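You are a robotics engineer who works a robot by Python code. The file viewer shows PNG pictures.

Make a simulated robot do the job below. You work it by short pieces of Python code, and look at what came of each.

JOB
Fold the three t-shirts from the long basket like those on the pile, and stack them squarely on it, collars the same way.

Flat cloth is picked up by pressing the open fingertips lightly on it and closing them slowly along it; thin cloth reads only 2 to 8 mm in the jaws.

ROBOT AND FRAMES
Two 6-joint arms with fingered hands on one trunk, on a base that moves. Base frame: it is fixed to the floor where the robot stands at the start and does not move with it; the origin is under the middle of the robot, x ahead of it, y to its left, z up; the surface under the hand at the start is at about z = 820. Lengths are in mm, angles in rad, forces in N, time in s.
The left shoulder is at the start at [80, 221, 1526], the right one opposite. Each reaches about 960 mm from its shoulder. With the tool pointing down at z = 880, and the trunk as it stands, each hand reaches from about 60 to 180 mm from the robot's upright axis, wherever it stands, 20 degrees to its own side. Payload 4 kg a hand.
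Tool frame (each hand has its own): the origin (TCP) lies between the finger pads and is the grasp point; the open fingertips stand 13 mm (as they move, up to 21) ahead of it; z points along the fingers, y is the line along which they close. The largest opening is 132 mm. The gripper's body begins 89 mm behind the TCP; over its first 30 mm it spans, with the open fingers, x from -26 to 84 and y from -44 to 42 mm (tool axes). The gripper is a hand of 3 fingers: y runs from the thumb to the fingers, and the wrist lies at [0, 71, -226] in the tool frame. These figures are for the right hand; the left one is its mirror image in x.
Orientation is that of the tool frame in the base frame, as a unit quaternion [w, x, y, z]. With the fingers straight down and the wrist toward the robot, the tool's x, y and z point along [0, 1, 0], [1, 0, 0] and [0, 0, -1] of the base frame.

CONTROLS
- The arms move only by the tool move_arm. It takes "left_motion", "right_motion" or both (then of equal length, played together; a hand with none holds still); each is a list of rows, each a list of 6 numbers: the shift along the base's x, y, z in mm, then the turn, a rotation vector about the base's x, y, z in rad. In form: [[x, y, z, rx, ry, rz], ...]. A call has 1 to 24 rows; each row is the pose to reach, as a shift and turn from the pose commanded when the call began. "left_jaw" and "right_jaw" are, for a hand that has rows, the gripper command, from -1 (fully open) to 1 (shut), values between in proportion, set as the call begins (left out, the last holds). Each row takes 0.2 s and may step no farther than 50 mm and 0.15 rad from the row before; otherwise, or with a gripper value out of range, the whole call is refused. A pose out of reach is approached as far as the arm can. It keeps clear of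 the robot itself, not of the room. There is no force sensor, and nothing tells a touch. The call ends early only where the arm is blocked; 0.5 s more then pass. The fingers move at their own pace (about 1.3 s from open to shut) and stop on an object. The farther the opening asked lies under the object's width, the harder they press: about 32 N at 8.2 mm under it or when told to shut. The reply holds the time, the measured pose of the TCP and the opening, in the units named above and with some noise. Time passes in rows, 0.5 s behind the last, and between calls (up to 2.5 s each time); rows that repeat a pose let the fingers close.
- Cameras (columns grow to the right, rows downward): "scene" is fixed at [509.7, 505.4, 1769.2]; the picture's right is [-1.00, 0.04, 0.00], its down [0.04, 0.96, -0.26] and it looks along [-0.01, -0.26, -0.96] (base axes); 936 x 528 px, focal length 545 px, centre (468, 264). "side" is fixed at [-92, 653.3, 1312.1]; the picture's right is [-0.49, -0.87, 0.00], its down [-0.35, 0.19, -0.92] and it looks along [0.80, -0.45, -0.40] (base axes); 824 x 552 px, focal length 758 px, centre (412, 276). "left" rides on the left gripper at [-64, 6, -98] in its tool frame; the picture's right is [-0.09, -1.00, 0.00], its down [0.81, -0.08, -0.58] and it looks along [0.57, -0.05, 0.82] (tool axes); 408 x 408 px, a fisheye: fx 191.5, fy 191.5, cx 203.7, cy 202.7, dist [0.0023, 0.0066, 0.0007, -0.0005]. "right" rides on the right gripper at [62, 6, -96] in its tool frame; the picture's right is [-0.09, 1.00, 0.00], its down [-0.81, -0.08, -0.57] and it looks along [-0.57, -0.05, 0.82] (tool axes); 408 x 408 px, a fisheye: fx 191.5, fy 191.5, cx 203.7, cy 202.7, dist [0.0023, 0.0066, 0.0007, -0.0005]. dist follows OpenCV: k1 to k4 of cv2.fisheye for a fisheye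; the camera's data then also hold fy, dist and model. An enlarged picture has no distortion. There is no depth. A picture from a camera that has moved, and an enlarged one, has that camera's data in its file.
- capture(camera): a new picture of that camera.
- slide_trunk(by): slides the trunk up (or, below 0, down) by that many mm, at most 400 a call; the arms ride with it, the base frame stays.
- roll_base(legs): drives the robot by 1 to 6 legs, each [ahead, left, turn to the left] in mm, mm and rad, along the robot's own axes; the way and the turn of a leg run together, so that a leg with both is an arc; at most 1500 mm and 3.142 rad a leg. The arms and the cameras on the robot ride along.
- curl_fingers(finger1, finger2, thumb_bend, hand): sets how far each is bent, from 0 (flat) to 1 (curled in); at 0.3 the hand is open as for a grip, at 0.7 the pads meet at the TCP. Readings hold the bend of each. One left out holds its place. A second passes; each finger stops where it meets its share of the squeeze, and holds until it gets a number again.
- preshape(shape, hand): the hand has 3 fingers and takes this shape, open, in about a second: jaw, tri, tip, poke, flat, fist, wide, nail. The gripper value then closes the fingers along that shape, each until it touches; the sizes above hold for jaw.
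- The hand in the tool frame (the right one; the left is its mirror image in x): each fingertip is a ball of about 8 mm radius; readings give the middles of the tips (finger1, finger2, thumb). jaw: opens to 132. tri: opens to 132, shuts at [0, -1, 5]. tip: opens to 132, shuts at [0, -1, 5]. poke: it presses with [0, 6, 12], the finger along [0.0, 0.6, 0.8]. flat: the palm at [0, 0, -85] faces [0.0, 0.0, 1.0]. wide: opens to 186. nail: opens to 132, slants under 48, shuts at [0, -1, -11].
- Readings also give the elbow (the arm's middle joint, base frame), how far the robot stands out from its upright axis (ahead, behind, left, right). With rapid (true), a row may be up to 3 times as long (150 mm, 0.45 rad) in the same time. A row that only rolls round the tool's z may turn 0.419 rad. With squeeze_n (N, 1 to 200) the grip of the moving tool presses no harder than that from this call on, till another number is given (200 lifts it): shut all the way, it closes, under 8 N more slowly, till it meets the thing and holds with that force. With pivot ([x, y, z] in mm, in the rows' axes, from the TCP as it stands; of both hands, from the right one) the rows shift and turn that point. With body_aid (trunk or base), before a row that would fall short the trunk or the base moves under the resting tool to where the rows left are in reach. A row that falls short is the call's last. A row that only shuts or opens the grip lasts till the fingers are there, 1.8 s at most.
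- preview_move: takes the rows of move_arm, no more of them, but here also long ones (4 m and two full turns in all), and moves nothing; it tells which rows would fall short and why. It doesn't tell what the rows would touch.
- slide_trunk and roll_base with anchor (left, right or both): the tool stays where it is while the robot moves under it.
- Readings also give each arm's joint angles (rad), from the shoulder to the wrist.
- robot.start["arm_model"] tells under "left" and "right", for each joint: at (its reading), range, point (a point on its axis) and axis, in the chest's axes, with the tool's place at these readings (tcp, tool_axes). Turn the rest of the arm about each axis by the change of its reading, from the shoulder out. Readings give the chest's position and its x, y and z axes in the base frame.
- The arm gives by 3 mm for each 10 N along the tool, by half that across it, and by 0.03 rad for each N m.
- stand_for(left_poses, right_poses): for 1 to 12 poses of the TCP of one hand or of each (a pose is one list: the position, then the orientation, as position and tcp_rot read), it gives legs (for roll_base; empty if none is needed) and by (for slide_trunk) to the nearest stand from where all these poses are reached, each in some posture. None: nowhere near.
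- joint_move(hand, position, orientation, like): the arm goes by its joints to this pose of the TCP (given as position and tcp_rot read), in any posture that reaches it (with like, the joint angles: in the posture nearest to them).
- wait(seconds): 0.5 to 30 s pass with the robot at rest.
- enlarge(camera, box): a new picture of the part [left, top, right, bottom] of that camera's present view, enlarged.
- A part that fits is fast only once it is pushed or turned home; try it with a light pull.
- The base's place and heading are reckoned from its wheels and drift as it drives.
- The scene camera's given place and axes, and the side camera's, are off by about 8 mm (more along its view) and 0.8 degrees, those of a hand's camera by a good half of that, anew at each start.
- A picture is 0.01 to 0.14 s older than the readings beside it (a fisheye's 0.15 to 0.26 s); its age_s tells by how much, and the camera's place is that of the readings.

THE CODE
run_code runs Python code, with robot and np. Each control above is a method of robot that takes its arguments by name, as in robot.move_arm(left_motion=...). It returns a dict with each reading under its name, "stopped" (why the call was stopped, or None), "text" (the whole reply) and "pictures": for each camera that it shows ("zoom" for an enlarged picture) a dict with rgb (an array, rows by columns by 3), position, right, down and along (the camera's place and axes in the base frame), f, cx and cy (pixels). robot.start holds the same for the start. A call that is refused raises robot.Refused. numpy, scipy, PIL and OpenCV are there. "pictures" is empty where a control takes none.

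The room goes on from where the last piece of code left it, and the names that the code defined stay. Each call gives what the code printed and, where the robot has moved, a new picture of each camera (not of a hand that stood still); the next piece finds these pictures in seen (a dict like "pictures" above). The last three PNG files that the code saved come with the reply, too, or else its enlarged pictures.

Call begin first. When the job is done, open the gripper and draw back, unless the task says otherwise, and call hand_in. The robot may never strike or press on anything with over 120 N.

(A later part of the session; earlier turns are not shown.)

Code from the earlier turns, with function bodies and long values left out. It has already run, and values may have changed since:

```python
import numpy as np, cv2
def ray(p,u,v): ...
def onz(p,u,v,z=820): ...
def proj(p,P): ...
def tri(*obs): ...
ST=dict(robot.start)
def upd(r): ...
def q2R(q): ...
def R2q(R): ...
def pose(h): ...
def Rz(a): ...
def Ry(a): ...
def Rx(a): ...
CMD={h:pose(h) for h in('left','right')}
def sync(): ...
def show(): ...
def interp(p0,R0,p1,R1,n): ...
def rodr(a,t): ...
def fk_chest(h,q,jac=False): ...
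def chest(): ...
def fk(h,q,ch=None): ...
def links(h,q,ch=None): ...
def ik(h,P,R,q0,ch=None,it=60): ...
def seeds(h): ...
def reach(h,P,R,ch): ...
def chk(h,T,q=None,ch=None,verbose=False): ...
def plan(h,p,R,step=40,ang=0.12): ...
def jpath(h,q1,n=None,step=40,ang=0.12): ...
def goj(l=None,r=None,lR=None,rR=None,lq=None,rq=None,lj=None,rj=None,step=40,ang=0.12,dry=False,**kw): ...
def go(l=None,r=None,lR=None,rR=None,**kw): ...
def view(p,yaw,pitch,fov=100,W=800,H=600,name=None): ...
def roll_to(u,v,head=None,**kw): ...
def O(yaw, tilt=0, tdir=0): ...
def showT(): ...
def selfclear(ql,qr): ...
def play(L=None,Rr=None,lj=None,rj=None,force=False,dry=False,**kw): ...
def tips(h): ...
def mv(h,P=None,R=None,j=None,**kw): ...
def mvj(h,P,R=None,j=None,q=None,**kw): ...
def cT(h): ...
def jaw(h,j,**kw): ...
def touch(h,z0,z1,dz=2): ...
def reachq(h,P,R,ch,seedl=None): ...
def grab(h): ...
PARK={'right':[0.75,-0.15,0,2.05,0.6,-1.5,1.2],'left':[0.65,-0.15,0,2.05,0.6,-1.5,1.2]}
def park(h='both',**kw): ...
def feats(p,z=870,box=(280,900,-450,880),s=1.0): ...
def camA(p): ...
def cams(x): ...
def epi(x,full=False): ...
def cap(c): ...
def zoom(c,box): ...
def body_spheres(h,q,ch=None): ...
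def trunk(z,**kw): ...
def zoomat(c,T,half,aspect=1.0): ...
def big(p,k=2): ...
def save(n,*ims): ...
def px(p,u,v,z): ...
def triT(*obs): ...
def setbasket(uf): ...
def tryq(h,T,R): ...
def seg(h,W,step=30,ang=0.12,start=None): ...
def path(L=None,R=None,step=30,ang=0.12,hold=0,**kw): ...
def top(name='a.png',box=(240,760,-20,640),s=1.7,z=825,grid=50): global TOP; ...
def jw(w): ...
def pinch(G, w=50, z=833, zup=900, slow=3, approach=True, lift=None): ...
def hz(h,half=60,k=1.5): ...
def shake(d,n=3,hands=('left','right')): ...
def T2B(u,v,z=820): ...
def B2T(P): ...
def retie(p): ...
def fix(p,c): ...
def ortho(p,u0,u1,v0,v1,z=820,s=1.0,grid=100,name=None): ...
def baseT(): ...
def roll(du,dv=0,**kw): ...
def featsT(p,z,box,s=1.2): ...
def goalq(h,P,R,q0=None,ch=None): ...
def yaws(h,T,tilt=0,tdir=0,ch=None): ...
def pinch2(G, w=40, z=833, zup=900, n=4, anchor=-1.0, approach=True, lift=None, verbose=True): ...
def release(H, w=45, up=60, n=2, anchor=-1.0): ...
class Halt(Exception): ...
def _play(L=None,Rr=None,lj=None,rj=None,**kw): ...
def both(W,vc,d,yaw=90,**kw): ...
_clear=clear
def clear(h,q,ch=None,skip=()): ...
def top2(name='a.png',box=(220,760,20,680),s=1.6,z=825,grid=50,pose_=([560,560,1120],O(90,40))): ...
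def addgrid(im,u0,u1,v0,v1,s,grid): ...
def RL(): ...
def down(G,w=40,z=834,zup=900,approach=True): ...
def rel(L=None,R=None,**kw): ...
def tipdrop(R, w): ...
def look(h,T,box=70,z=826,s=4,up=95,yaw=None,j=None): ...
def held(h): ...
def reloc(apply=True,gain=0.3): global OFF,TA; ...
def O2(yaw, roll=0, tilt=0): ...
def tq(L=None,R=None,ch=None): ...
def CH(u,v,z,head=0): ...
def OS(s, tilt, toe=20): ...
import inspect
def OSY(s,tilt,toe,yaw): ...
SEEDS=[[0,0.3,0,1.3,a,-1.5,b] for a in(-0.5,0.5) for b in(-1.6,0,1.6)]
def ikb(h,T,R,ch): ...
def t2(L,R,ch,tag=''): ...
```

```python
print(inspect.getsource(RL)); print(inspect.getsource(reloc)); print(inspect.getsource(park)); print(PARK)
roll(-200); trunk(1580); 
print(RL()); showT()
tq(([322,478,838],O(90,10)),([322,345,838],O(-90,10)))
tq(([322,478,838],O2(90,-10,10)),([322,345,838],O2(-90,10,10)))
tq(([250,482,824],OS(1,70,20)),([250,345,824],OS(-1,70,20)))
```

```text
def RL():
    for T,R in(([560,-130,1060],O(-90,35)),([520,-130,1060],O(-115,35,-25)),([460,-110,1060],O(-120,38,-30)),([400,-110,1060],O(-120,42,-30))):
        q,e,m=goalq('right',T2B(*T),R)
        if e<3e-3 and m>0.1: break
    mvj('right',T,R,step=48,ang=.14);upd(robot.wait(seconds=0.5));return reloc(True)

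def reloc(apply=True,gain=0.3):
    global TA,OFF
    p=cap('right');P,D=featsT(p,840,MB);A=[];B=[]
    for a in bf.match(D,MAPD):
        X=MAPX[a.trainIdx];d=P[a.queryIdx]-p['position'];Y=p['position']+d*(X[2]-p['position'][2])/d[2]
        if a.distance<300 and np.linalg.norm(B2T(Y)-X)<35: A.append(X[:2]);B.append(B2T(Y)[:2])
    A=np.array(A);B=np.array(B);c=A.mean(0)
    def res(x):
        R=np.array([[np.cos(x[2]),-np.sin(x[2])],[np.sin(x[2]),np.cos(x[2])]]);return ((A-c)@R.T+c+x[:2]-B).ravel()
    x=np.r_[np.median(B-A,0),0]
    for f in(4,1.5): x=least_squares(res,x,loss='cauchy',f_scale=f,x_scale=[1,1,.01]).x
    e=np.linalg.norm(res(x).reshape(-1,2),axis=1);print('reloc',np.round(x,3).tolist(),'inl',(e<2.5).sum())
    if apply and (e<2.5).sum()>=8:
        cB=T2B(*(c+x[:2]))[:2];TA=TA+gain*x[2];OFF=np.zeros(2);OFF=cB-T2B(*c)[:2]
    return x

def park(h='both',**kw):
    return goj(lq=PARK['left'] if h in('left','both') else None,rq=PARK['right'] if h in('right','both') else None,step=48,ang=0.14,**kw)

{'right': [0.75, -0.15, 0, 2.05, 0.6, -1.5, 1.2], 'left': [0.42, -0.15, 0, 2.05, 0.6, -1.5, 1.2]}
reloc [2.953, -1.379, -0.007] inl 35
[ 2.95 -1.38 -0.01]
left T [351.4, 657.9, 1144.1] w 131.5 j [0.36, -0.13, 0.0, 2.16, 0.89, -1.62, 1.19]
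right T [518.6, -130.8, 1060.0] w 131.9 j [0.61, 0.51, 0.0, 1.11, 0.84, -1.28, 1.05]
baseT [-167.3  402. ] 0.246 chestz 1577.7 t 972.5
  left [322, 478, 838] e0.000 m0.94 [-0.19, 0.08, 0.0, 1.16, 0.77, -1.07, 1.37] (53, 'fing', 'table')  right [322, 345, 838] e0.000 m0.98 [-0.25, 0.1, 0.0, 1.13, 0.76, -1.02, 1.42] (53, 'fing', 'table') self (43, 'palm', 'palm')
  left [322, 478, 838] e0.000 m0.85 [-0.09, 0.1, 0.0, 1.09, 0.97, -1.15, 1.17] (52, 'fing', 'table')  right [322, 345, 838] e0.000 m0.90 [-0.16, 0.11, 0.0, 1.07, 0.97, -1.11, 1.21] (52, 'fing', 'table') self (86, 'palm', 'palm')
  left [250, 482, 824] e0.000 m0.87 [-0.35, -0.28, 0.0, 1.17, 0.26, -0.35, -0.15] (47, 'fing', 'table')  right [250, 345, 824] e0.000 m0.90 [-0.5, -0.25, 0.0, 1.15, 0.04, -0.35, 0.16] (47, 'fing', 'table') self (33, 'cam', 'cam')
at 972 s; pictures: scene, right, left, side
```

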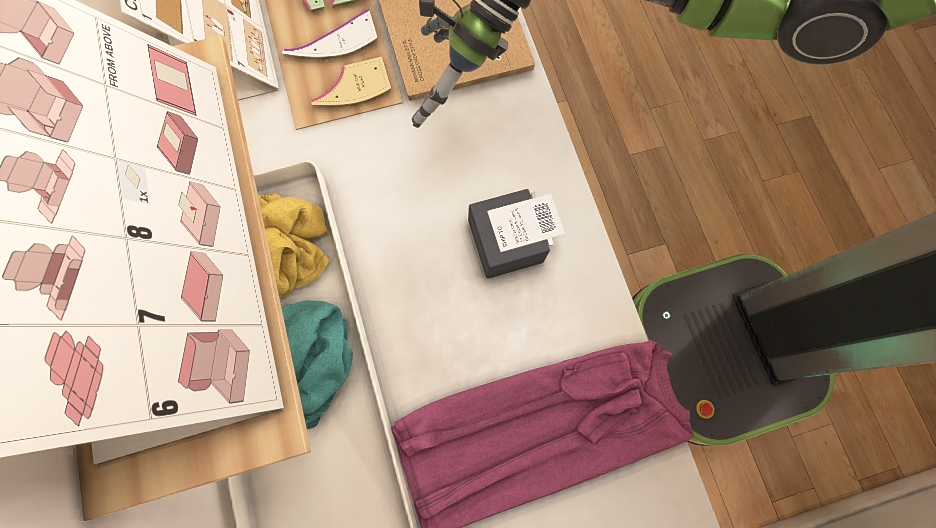

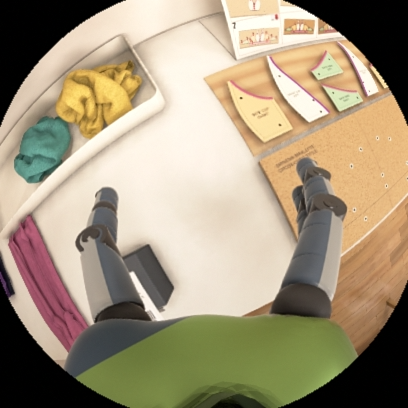

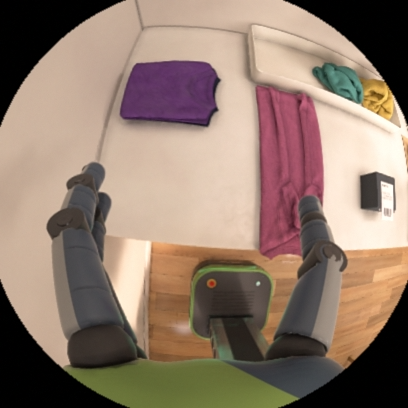

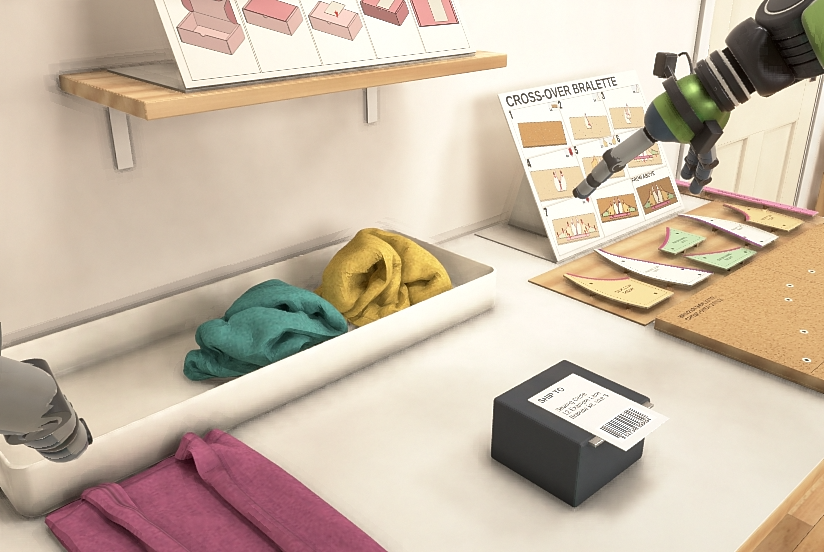

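```python
mv('right',[400,150,1020],O(-90,15),step=45)
G={'left':(322,480,O(90,5)),'right':(322,345,O(-90,5))}
down(G,w=24,z=838,zup=900)
rel([-36,0,0],[-36,0,0],step=8)
rel([0,0,50],[0,0,50],step=20)
path(L=[([200,560,960],O(90,30))],R=[([200,260,960],O(-90,30))],step=45)
showT()
top(box=(150,760,250,600),s=1.6)
```

```text
left down [322.8 478.6 838.3] tipz [826.8 824.2 826.1]
right down [321.1 345.  839.2] tipz [827.1 826.  827.2]
left T [200.4, 558.7, 961.9] w 22.7 j [0.04, -0.54, 0.0, 1.99, 0.82, -1.12, 1.1]
right T [200.0, 261.9, 957.1] w 24.2 j [-0.06, -0.53, 0.0, 1.97, 0.8, -1.04, 1.15]
baseT [-167.3  402. ] 0.246 chestz 1577.5 t 984.6
at 985 s; pictures: scene, right, left, side, a.png
```

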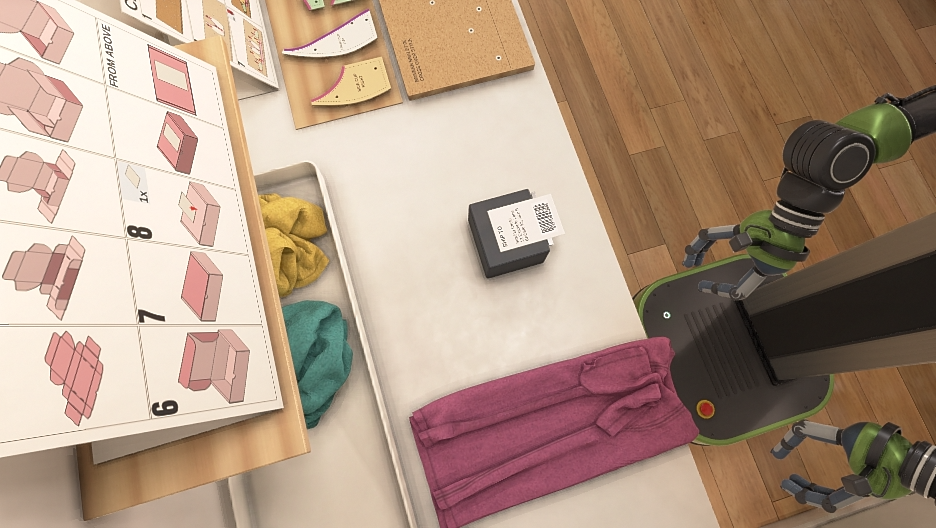

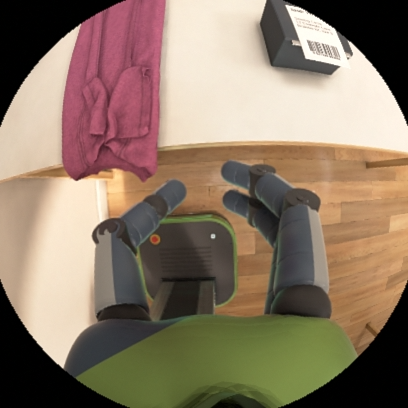

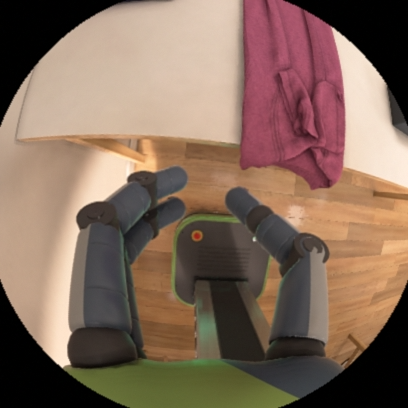

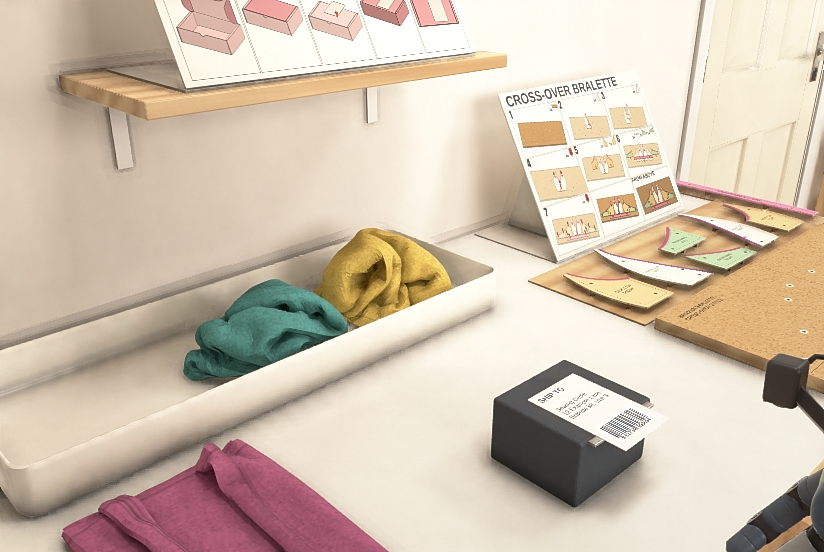

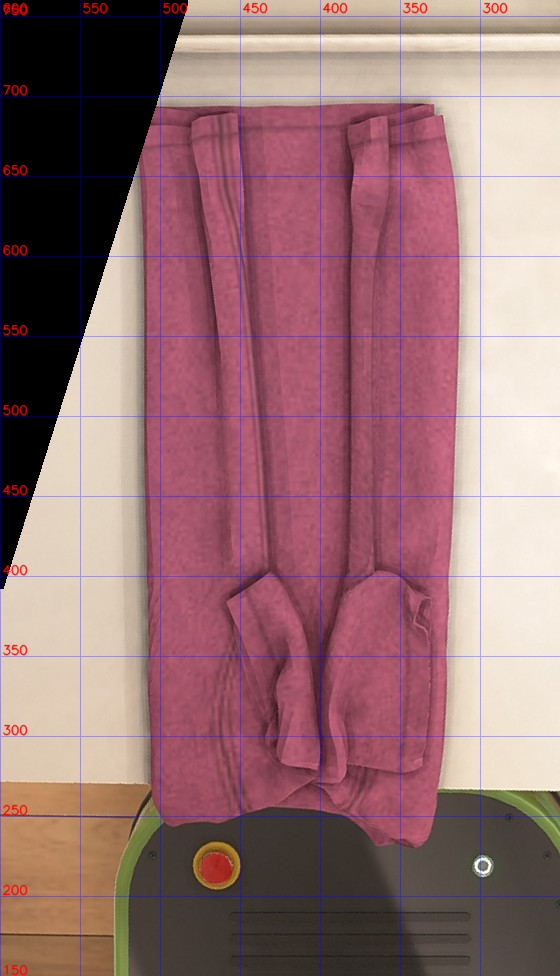

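```python
goj(l=T2B(165,500,850),lR=OS(1,65,20),r=T2B(165,325,850),rR=OS(-1,65,20),lj=jw(70),rj=jw(70),step=40)
upd(robot.wait(seconds=0.5)); showT()
pl=zoomat('left',[255,420,815],130); pr=zoomat('right',[255,410,815],130)
save('a.png',pl['rgb']); save('b.png',pr['rgb'])
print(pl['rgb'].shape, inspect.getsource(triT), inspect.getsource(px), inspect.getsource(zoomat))
```

```text
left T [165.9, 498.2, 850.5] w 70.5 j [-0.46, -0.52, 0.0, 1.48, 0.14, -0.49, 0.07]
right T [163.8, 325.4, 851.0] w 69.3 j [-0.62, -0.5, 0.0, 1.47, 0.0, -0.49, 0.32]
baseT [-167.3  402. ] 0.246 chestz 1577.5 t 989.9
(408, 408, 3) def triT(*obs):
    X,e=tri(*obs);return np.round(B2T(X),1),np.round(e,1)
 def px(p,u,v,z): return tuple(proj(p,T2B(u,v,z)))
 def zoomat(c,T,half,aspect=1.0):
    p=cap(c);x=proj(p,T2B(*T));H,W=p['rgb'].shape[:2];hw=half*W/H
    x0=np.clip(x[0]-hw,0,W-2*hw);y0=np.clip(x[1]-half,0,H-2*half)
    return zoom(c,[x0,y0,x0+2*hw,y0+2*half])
at 990 s; pictures: scene, right, left, side, a.png, b.png
```

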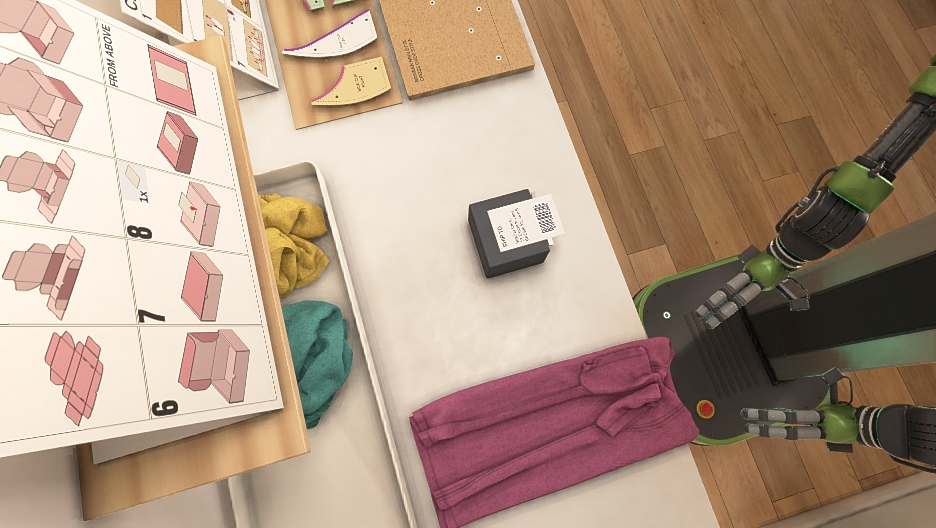

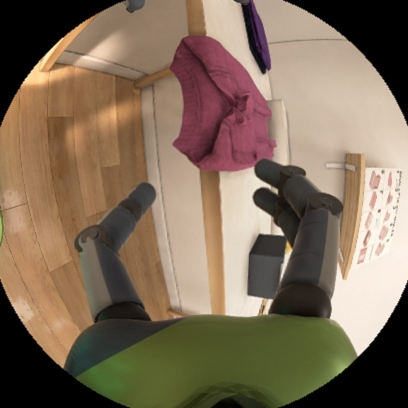

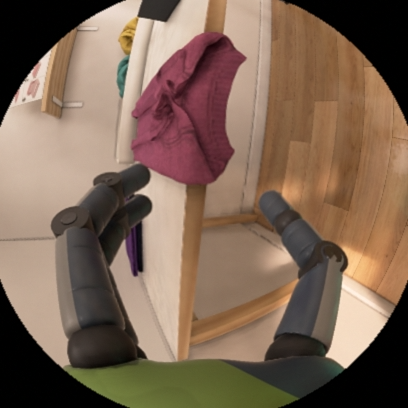

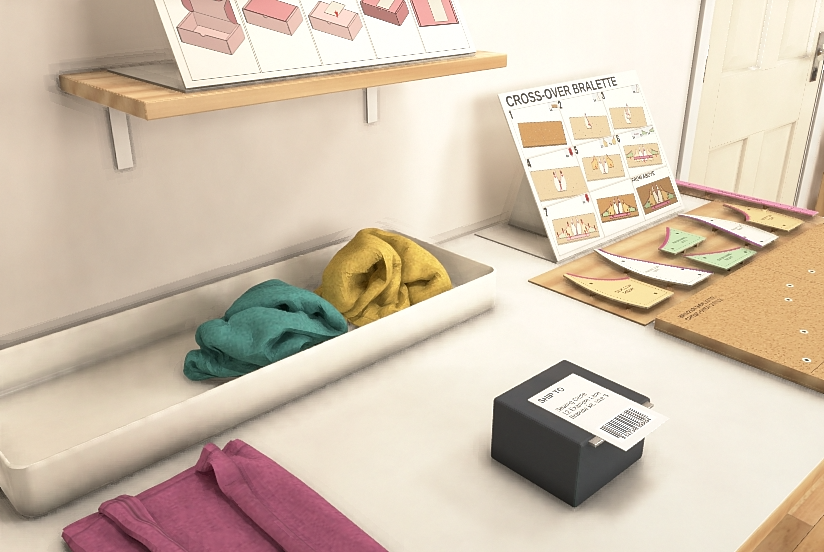

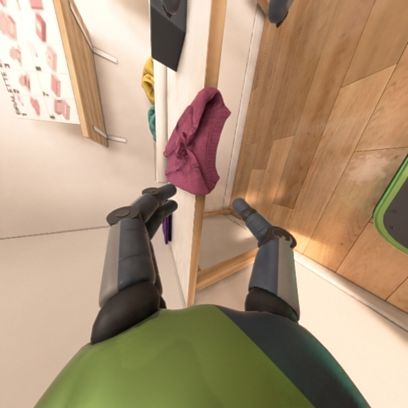

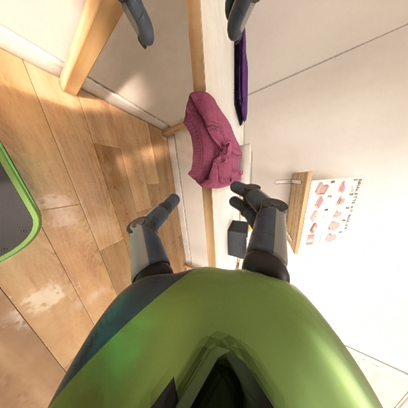

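```python
pl=cap('left');pr=cap('right')
for n,a,b in[('necktipL',(235,151),(172,68)),('necktipR',(246,58),(173,145)),('cornL',(208,184),(188,37)),('cornR',(222,33),(205,170))]:
    print(n,triT((pl,*a),(pr,*b)))
def vortho(p,u,v0,v1,z0,z1,s=3):
    V,Z=np.meshgrid(np.arange(v1,v0,-1/s),np.arange(z1,z0,-1/s))
    P=np.stack([T2B(u,v,z) for v,z in[(0,0),(1,0),(0,1)]]);X=P[0]+V[...,None]*(P[1]-P[0])+Z[...,None]*(P[2]-P[0])
    xy=np.array([proj(p,x) for x in X[::6,::6].reshape(-1,3)],np.float32).reshape(*X[::6,::6].shape[:2],2)
    xy=cv2.resize(xy,(X.shape[1],X.shape[0]));im=cv2.remap(np.ascontiguousarray(p['rgb']),xy[...,0],xy[...,1],cv2.INTER_CUBIC)
    for v in range(int(np.ceil(v0/20)*20),v1,20): x=int((v1-v)*s);cv2.line(im,(x,0),(x,12),(0,0,255),1);cv2.putText(im,str(v),(x,22),0,.35,(255,0,0))
    for z in range(int(np.ceil(z0/20)*20),z1,20): y=int((z1-z)*s);cv2.line(im,(0,y),(im.shape[1],y),(0,0,255),1);cv2.putText(im,str(z),(0,y),0,.35,(255,0,0))
    return im
save('a.png',np.vstack([vortho(pl,267,270,560,740,880),vortho(pr,267,270,560,740,880)]))
```

```text
necktipL (array([247.5, 467.5, 775.3]), array([0.9, 0.9]))
necktipR (array([225.7, 363.1, 785.4]), array([1.2, 1.2]))
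cornL (array([249.5, 507. , 803. ]), array([0.7, 0.7]))
cornR (array([242. , 331.7, 810.9]), array([1.2, 1.2]))
at 990 s; pictures: a.png
```

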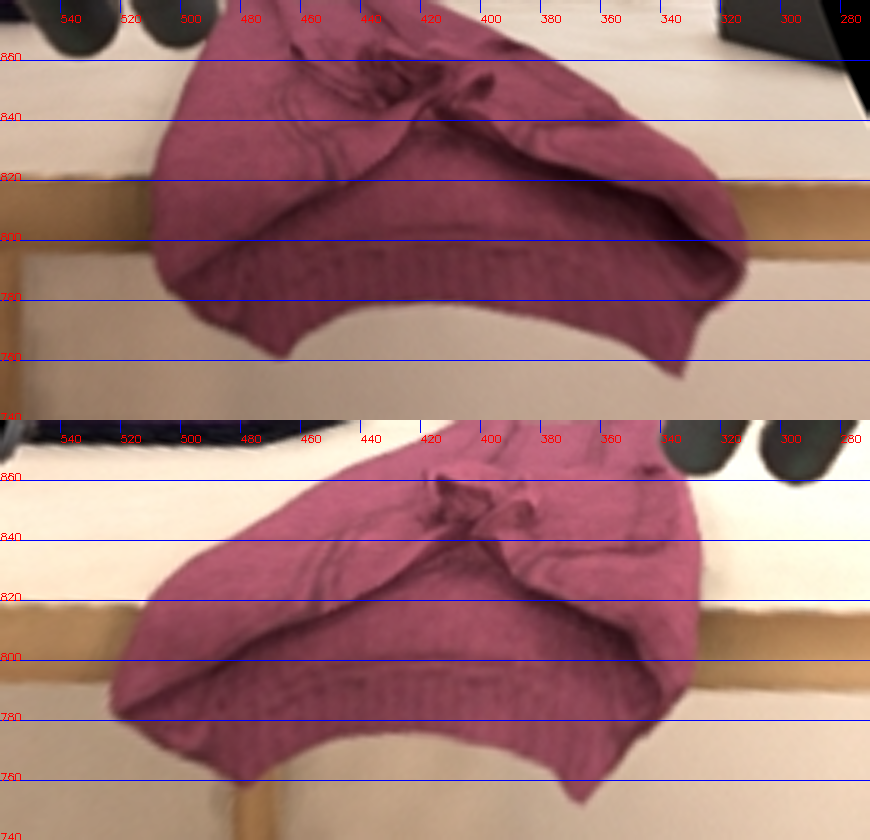

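```python
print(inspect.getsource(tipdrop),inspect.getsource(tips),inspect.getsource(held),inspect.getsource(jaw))
print(ST['left_fingertips'])
for bu,cz,pts in[(-167,1578,[(250,815,80),(300,950,55),(340,1045,40),(390,1045,30),(445,1005,20)]),(90,1578,[(445,1005,20),(520,935,0),(584,858,-20)]),(120,1520,[(445,1005,20),(520,935,0),(584,858,-20),(584,858,-30),(620,870,-30)])]:
    for u,z,t in pts:
        t2(([u,490,z],OS(1,t,20)),([u,346,z],OS(-1,t,20)),CH(bu,402,cz),f'{bu} {u},{z},{t}')
```

```text
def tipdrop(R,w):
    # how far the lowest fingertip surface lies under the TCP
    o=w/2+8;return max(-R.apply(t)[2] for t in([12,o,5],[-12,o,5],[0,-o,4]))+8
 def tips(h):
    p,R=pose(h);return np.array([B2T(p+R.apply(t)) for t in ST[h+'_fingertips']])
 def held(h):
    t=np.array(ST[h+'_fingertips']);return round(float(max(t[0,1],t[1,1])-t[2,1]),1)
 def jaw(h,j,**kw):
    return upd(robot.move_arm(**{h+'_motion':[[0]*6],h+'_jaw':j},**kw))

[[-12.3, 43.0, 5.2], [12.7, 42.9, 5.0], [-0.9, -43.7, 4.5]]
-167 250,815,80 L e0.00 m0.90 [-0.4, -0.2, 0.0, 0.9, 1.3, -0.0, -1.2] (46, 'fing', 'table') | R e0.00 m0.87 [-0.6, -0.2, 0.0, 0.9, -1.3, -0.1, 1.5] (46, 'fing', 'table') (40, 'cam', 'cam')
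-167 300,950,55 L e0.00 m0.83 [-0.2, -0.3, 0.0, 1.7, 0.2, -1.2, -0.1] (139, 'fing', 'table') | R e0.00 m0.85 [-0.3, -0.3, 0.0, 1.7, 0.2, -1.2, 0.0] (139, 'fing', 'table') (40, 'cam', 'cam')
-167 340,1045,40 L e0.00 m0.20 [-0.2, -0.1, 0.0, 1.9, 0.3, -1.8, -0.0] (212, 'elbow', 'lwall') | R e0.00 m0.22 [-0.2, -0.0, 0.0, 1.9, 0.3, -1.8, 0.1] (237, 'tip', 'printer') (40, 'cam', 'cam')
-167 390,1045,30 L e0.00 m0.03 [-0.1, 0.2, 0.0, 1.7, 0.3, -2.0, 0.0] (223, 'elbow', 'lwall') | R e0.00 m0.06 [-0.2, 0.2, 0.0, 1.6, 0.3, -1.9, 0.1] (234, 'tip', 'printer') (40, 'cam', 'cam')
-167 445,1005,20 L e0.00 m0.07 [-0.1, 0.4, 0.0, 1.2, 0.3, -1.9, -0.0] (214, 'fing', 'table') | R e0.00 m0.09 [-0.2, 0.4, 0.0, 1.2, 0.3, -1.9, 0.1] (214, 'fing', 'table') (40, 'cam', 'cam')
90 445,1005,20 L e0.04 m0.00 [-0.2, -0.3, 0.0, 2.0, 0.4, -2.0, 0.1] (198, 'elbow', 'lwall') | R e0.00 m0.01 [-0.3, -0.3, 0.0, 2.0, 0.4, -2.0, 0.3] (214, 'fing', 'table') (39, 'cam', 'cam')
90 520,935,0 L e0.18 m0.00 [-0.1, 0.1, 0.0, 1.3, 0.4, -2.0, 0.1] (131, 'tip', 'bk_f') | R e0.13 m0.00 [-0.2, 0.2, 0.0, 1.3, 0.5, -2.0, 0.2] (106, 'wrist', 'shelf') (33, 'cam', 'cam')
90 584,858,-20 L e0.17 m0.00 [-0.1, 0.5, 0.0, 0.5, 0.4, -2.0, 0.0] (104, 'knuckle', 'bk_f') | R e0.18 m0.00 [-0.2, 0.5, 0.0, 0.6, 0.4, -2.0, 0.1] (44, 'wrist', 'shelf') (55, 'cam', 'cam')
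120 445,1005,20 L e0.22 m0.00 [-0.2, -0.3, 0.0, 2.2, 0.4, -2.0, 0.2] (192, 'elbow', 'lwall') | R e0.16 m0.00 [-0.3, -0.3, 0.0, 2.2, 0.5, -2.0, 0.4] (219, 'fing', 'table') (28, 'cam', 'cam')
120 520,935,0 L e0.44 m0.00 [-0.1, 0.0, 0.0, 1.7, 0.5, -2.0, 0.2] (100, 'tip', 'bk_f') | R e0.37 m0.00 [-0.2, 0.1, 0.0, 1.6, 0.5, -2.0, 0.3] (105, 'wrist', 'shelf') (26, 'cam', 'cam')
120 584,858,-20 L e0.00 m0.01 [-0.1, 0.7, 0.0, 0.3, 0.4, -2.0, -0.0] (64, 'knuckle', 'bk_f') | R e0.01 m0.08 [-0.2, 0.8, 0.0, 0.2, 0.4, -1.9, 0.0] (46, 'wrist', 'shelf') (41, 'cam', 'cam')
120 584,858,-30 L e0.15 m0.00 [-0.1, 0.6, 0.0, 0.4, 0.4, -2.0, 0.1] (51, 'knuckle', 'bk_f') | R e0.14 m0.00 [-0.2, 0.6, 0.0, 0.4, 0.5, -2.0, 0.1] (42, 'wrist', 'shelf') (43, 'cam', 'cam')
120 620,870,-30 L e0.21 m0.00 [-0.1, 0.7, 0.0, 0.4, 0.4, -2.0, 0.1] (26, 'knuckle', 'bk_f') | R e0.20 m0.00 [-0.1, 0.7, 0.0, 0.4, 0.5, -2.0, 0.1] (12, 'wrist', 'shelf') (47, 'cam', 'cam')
at 990 s; pictures: none, as the robot has not moved
```

```python
def mintilt(u,z,ch,v=490,h='left',s=1):
    q=[0,0.3,0,1.3,0.3,-1.5,0];ok=[]
    for t in range(60,-45,-5):
        q2,e,m=ik(h,T2B(u,v,z),OS(s,t,20),q,ch,it=40)
        if e<3e-3 and m>0.04 and q2[3]>0.2: ok.append(t);q=q2
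    return (min(ok),max(ok)) if ok else None
for bu in(-167,-100,-40,0,40,80,120):
    print(bu,[mintilt(u,z,CH(bu,402,1578)) for u,z in[(390,1045),(450,1005),(520,935),(584,858),(540,858),(500,858)]])
```

```text
-167 [(35, 60), (20, 60), (30, 60), None, None, (45, 60)]
-100 [(35, 60), (25, 60), (10, 60), None, (35, 60), (20, 60)]
-40 [(35, 60), (30, 60), (0, 60), (30, 60), (15, 60), (10, 60)]
0 [(35, 60), (30, 60), (10, 60), (20, 60), (10, 60), (0, 60)]
40 [(30, 60), (30, 60), (15, 60), (10, 60), (0, 60), (-10, 60)]
80 [(30, 60), (25, 60), (15, 60), (0, 60), (-10, 60), (-15, 60)]
120 [(25, 60), (25, 60), (15, 60), (-5, 60), (-15, 60), (0, 60)]
at 990 s; pictures: none, as the robot has not moved
```

```python
def thumbTCP(R,w,T):
    # TCP (T frame) that puts the thumb-tip centre at T
    return B2T(T2B(*T)-R.apply([0,-(w/2+8.5),4.5]))
def sand(vl,vr,ut=257,tilt=70,toe=(20,20),steps=((90,762),(62,786),(38,803),(18,814)),zt=816,close=True):
    Rl,Rr=OS(1,tilt,toe[0]),OS(-1,tilt,toe[1]);w,z=steps[0]
    path(L=[(thumbTCP(Rl,w,[ut-70,vl,z]),Rl)],R=[(thumbTCP(Rr,w,[ut-70,vr,z]),Rr)],lj=jw(w),rj=jw(w),hold=2)
    path(L=[(thumbTCP(Rl,w,[ut-15,vl,z]),Rl)],R=[(thumbTCP(Rr,w,[ut-15,vr,z]),Rr)],step=20,hold=2)
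    for h in('left','right'):
        e=pose(h)[0]-CMD[h][0]
        if np.linalg.norm(e)<8: CMD[h]=(CMD[h][0]+e,CMD[h][1])
    for w,z in steps:
        path(L=[(thumbTCP(Rl,w,[ut,vl,z]),Rl)],R=[(thumbTCP(Rr,w,[ut,vr,z]),Rr)],lj=jw(w),rj=jw(w),step=8)
        print(w,[np.round(tips(h)[2]).tolist() for h in('left','right')])
    if close:
        path(L=[(thumbTCP(Rl,6,[ut,vl,zt]),Rl)],R=[(thumbTCP(Rr,6,[ut,vr,zt]),Rr)],lj=1,rj=1,step=8,hold=3)
        print('held',held('left'),held('right'),[np.round(tips(h)).tolist() for h in('left','right')])
sand(490,346)
save('a.png',big(cap('left'),2));save('b.png',big(cap('right'),2))
```

```text
90 [[256.0, 491.0, 761.0], [257.0, 346.0, 760.0]]
62 [[257.0, 492.0, 788.0], [256.0, 348.0, 785.0]]
38 [[254.0, 491.0, 805.0], [257.0, 346.0, 808.0]]
18 [[255.0, 493.0, 828.0], [254.0, 346.0, 816.0]]
held 12.6 18.4 [[[258.0, 479.0, 836.0], [265.0, 502.0, 834.0], [254.0, 492.0, 824.0]], [[258.0, 357.0, 833.0], [267.0, 336.0, 831.0], [255.0, 346.0, 816.0]]]
at 999 s; pictures: scene, right, left, side, a.png, b.png
```

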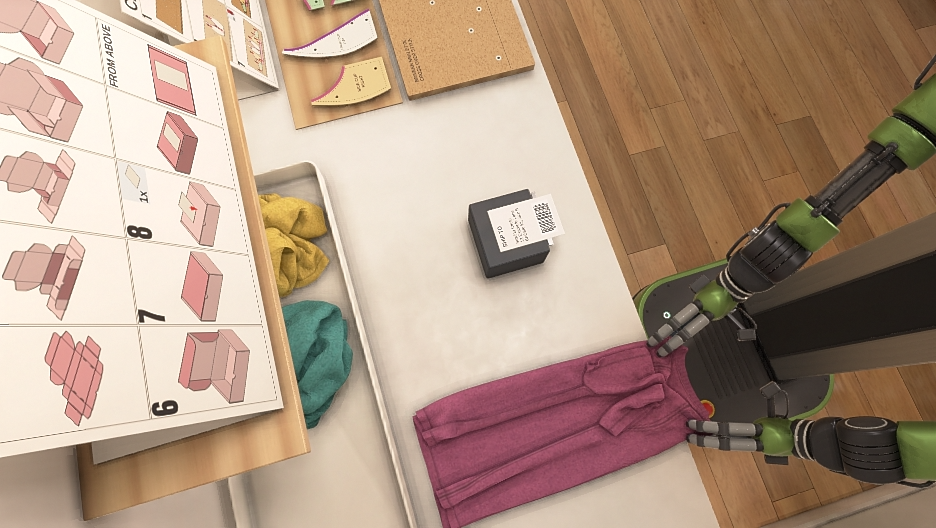

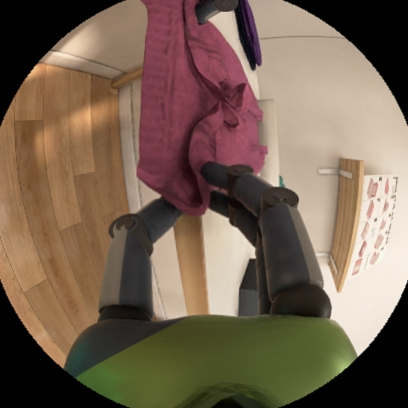

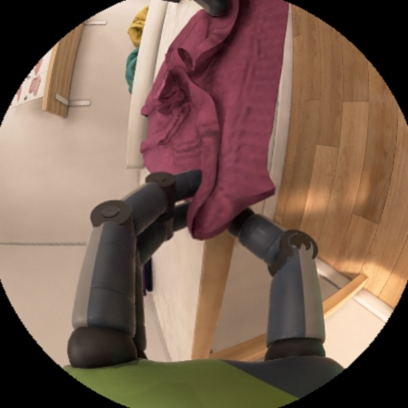

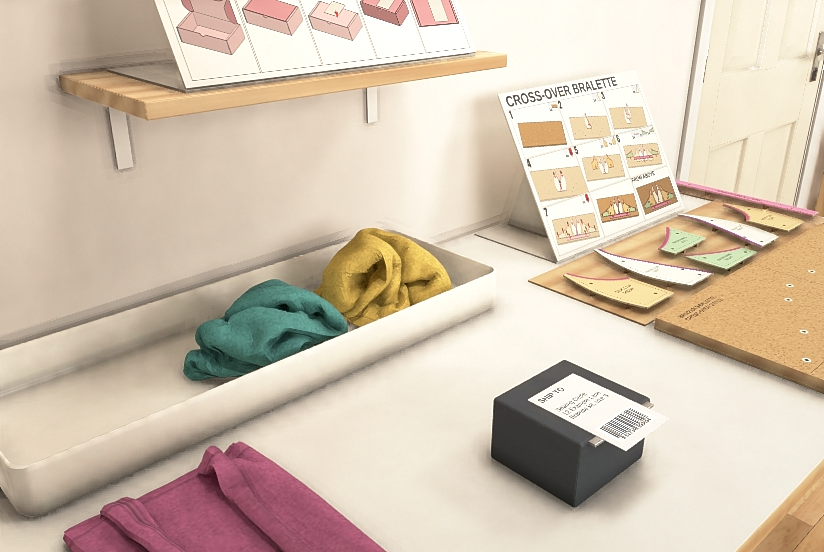

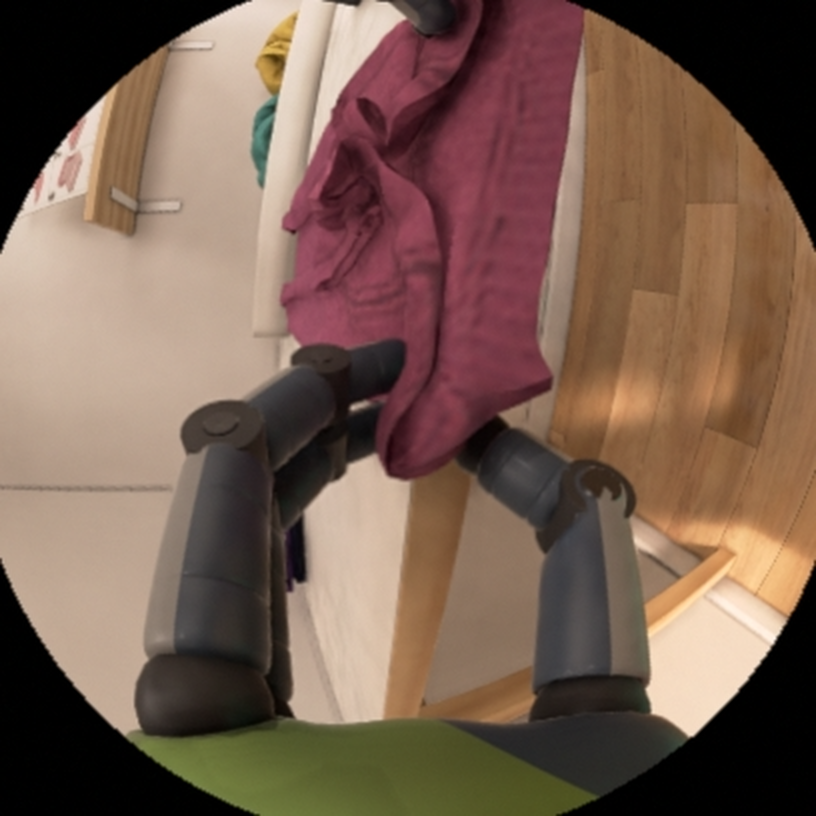

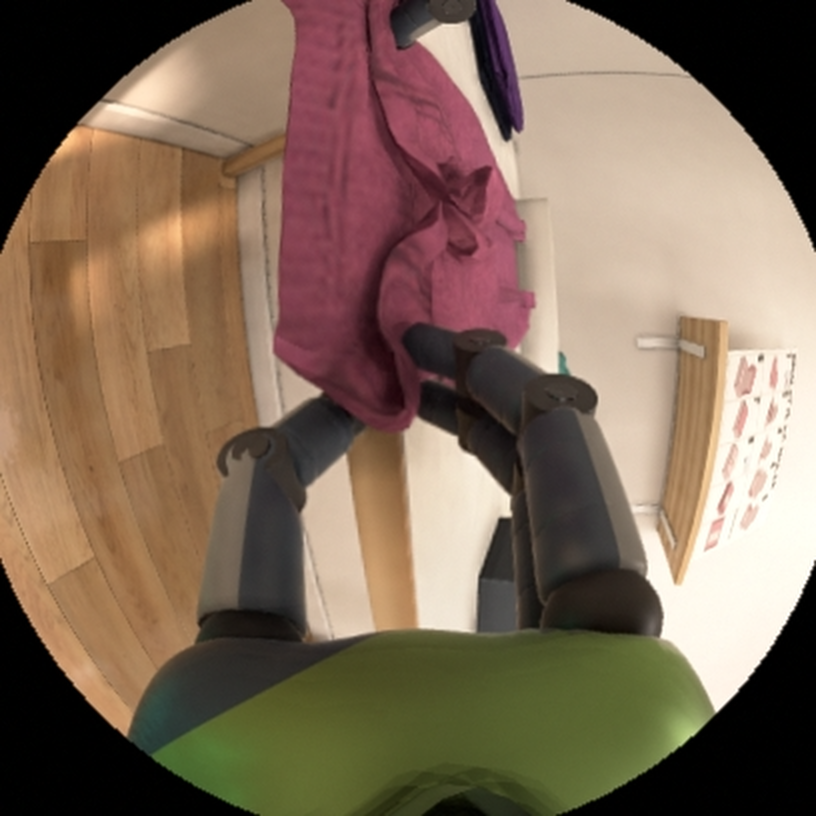

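```python
def sw(W,vl,vr,toe=(20,20),**kw):
    return path(L=[([u,vl,z],OS(1,t,toe[0])) for u,z,t in W],R=[([u,vr,z],OS(-1,t,toe[1])) for u,z,t in W],**kw)
print(cT('left'),cT('right'))
sw([(256,850,70),(275,920,58),(305,1035,45)],489,346,step=18)
sw([(360,1038,40)],489,346,step=18,hold=3)
print(held('left'),held('right'))
top(box=(150,760,250,600),s=1.6)
```

```text
[256.96 491.54 828.25] [256.96 344.46 828.25]
12.9 16.0
at 1006 s; pictures: scene, right, left, side, a.png
```

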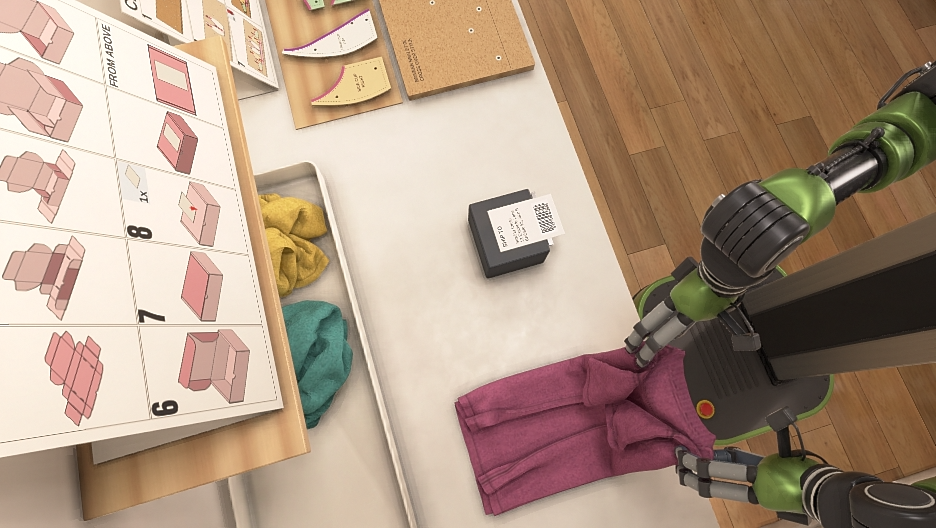

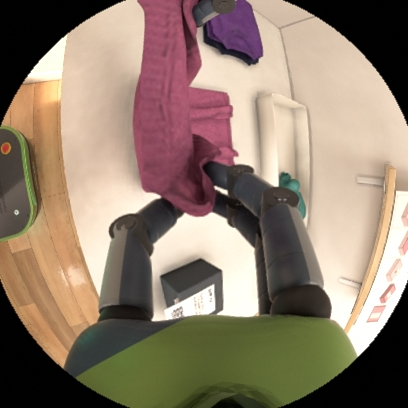

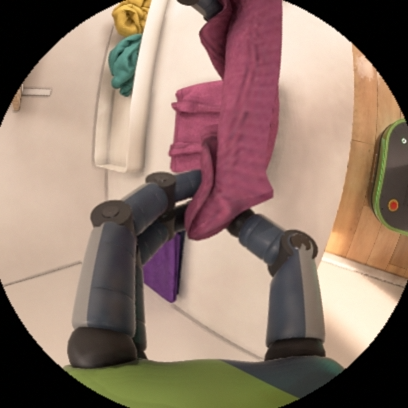

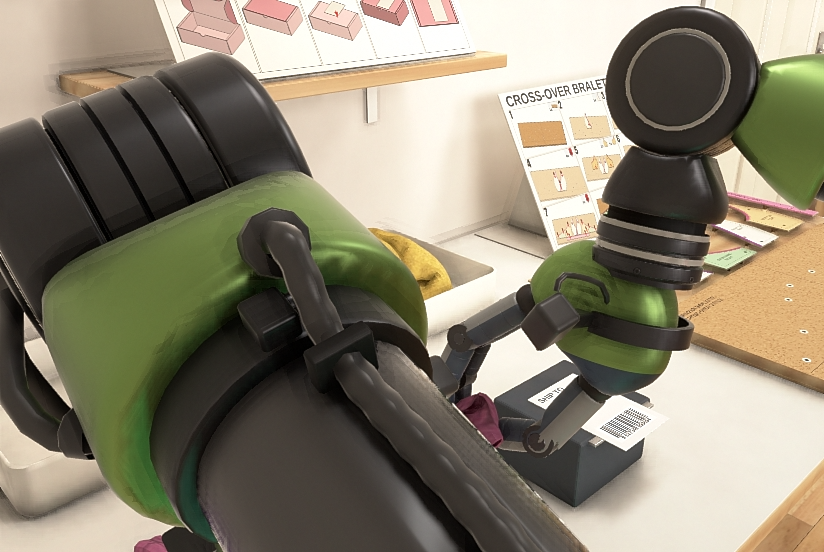

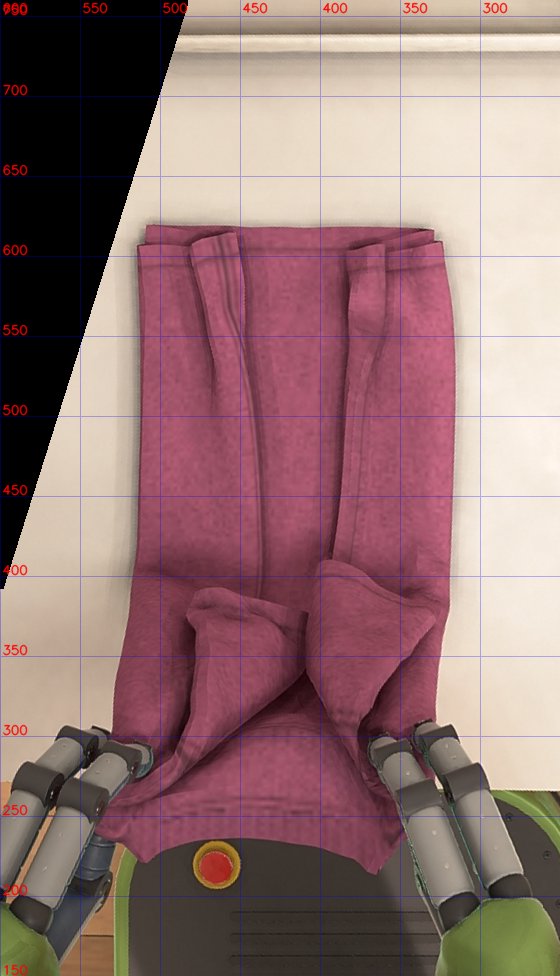

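```python
sw([(290,1048,45)],489,346,step=18,hold=1)
sw([(365,1042,40),(410,1015,36)],489,346,step=18,hold=1)
p0=[B2T(pose(h)[0]) for h in('left','right')]
r=roll(250,anchor='both');print(r['stopped']);showT();print(p0,held('left'),held('right'))
top(box=(150,760,250,600),s=1.6)
```

```text
None
left T [406.5, 487.2, 1015.9] w 10.2 j [-0.29, -0.52, 0.0, 2.19, 0.29, -1.68, 0.11]
right T [407.1, 344.7, 1014.5] w 0.0 j [-0.46, -0.48, 0.0, 2.16, 0.28, -1.66, 0.26]
baseT [ 76.6 397.5] 0.249 chestz 1577.4 t 1016.2
[array([ 409.53,  490.19, 1015.4 ]), array([ 409.59,  346.92, 1015.8 ])] 12.9 16.0
at 1017 s; pictures: scene, right, left, side, a.png
```

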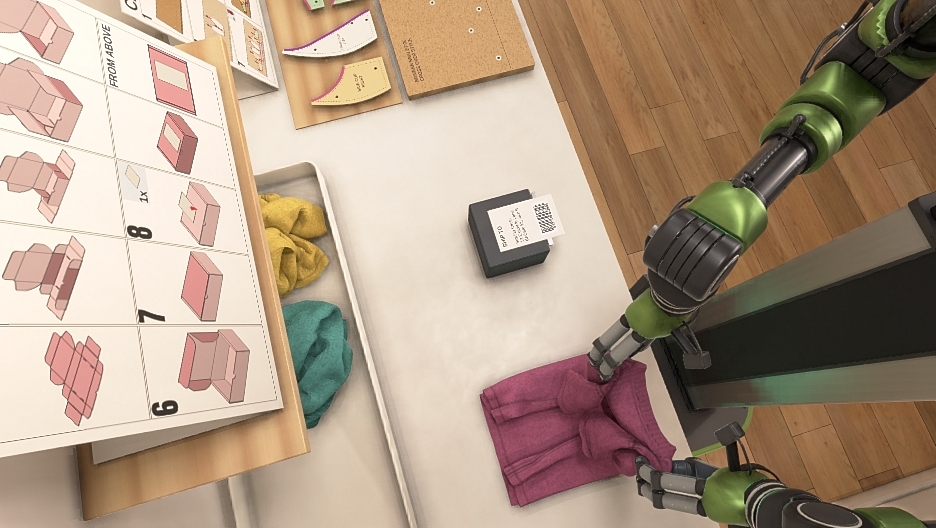

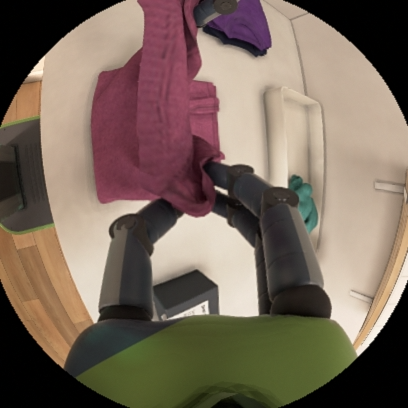

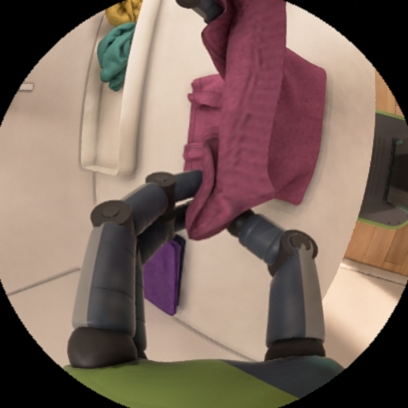

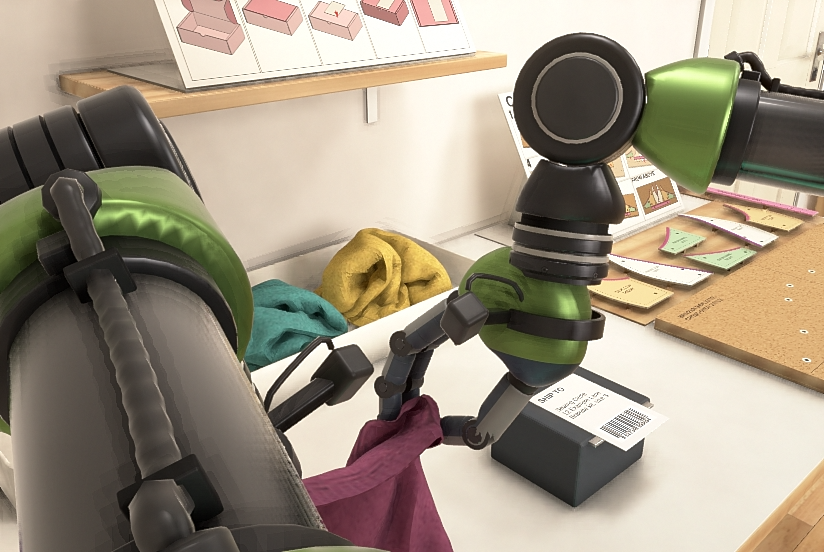

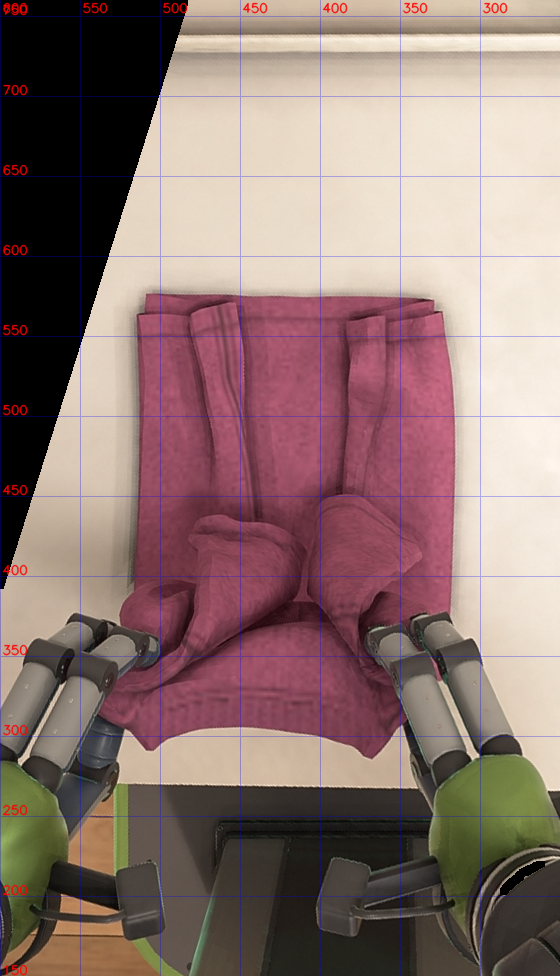

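```python
sw([(465,965,25),(508,918,12),(532,885,-2),(538,864,-10)],489,346,step=15,hold=2)
showT();print(held('left'),held('right'))
save('a.png',big(cap('left'),2));save('b.png',big(cap('right'),2))
```

```text
left T [539.2, 489.5, 863.3] w 10.2 j [-0.11, 0.49, 0.0, 0.56, 0.37, -1.91, -0.02]
right T [537.7, 346.4, 863.3] w 0.0 j [-0.19, 0.52, 0.0, 0.5, 0.42, -1.86, 0.02]
baseT [ 76.5 397.5] 0.249 chestz 1578.2 t 1021.3
12.9 15.3
at 1021 s; pictures: scene, right, left, side, a.png, b.png
```

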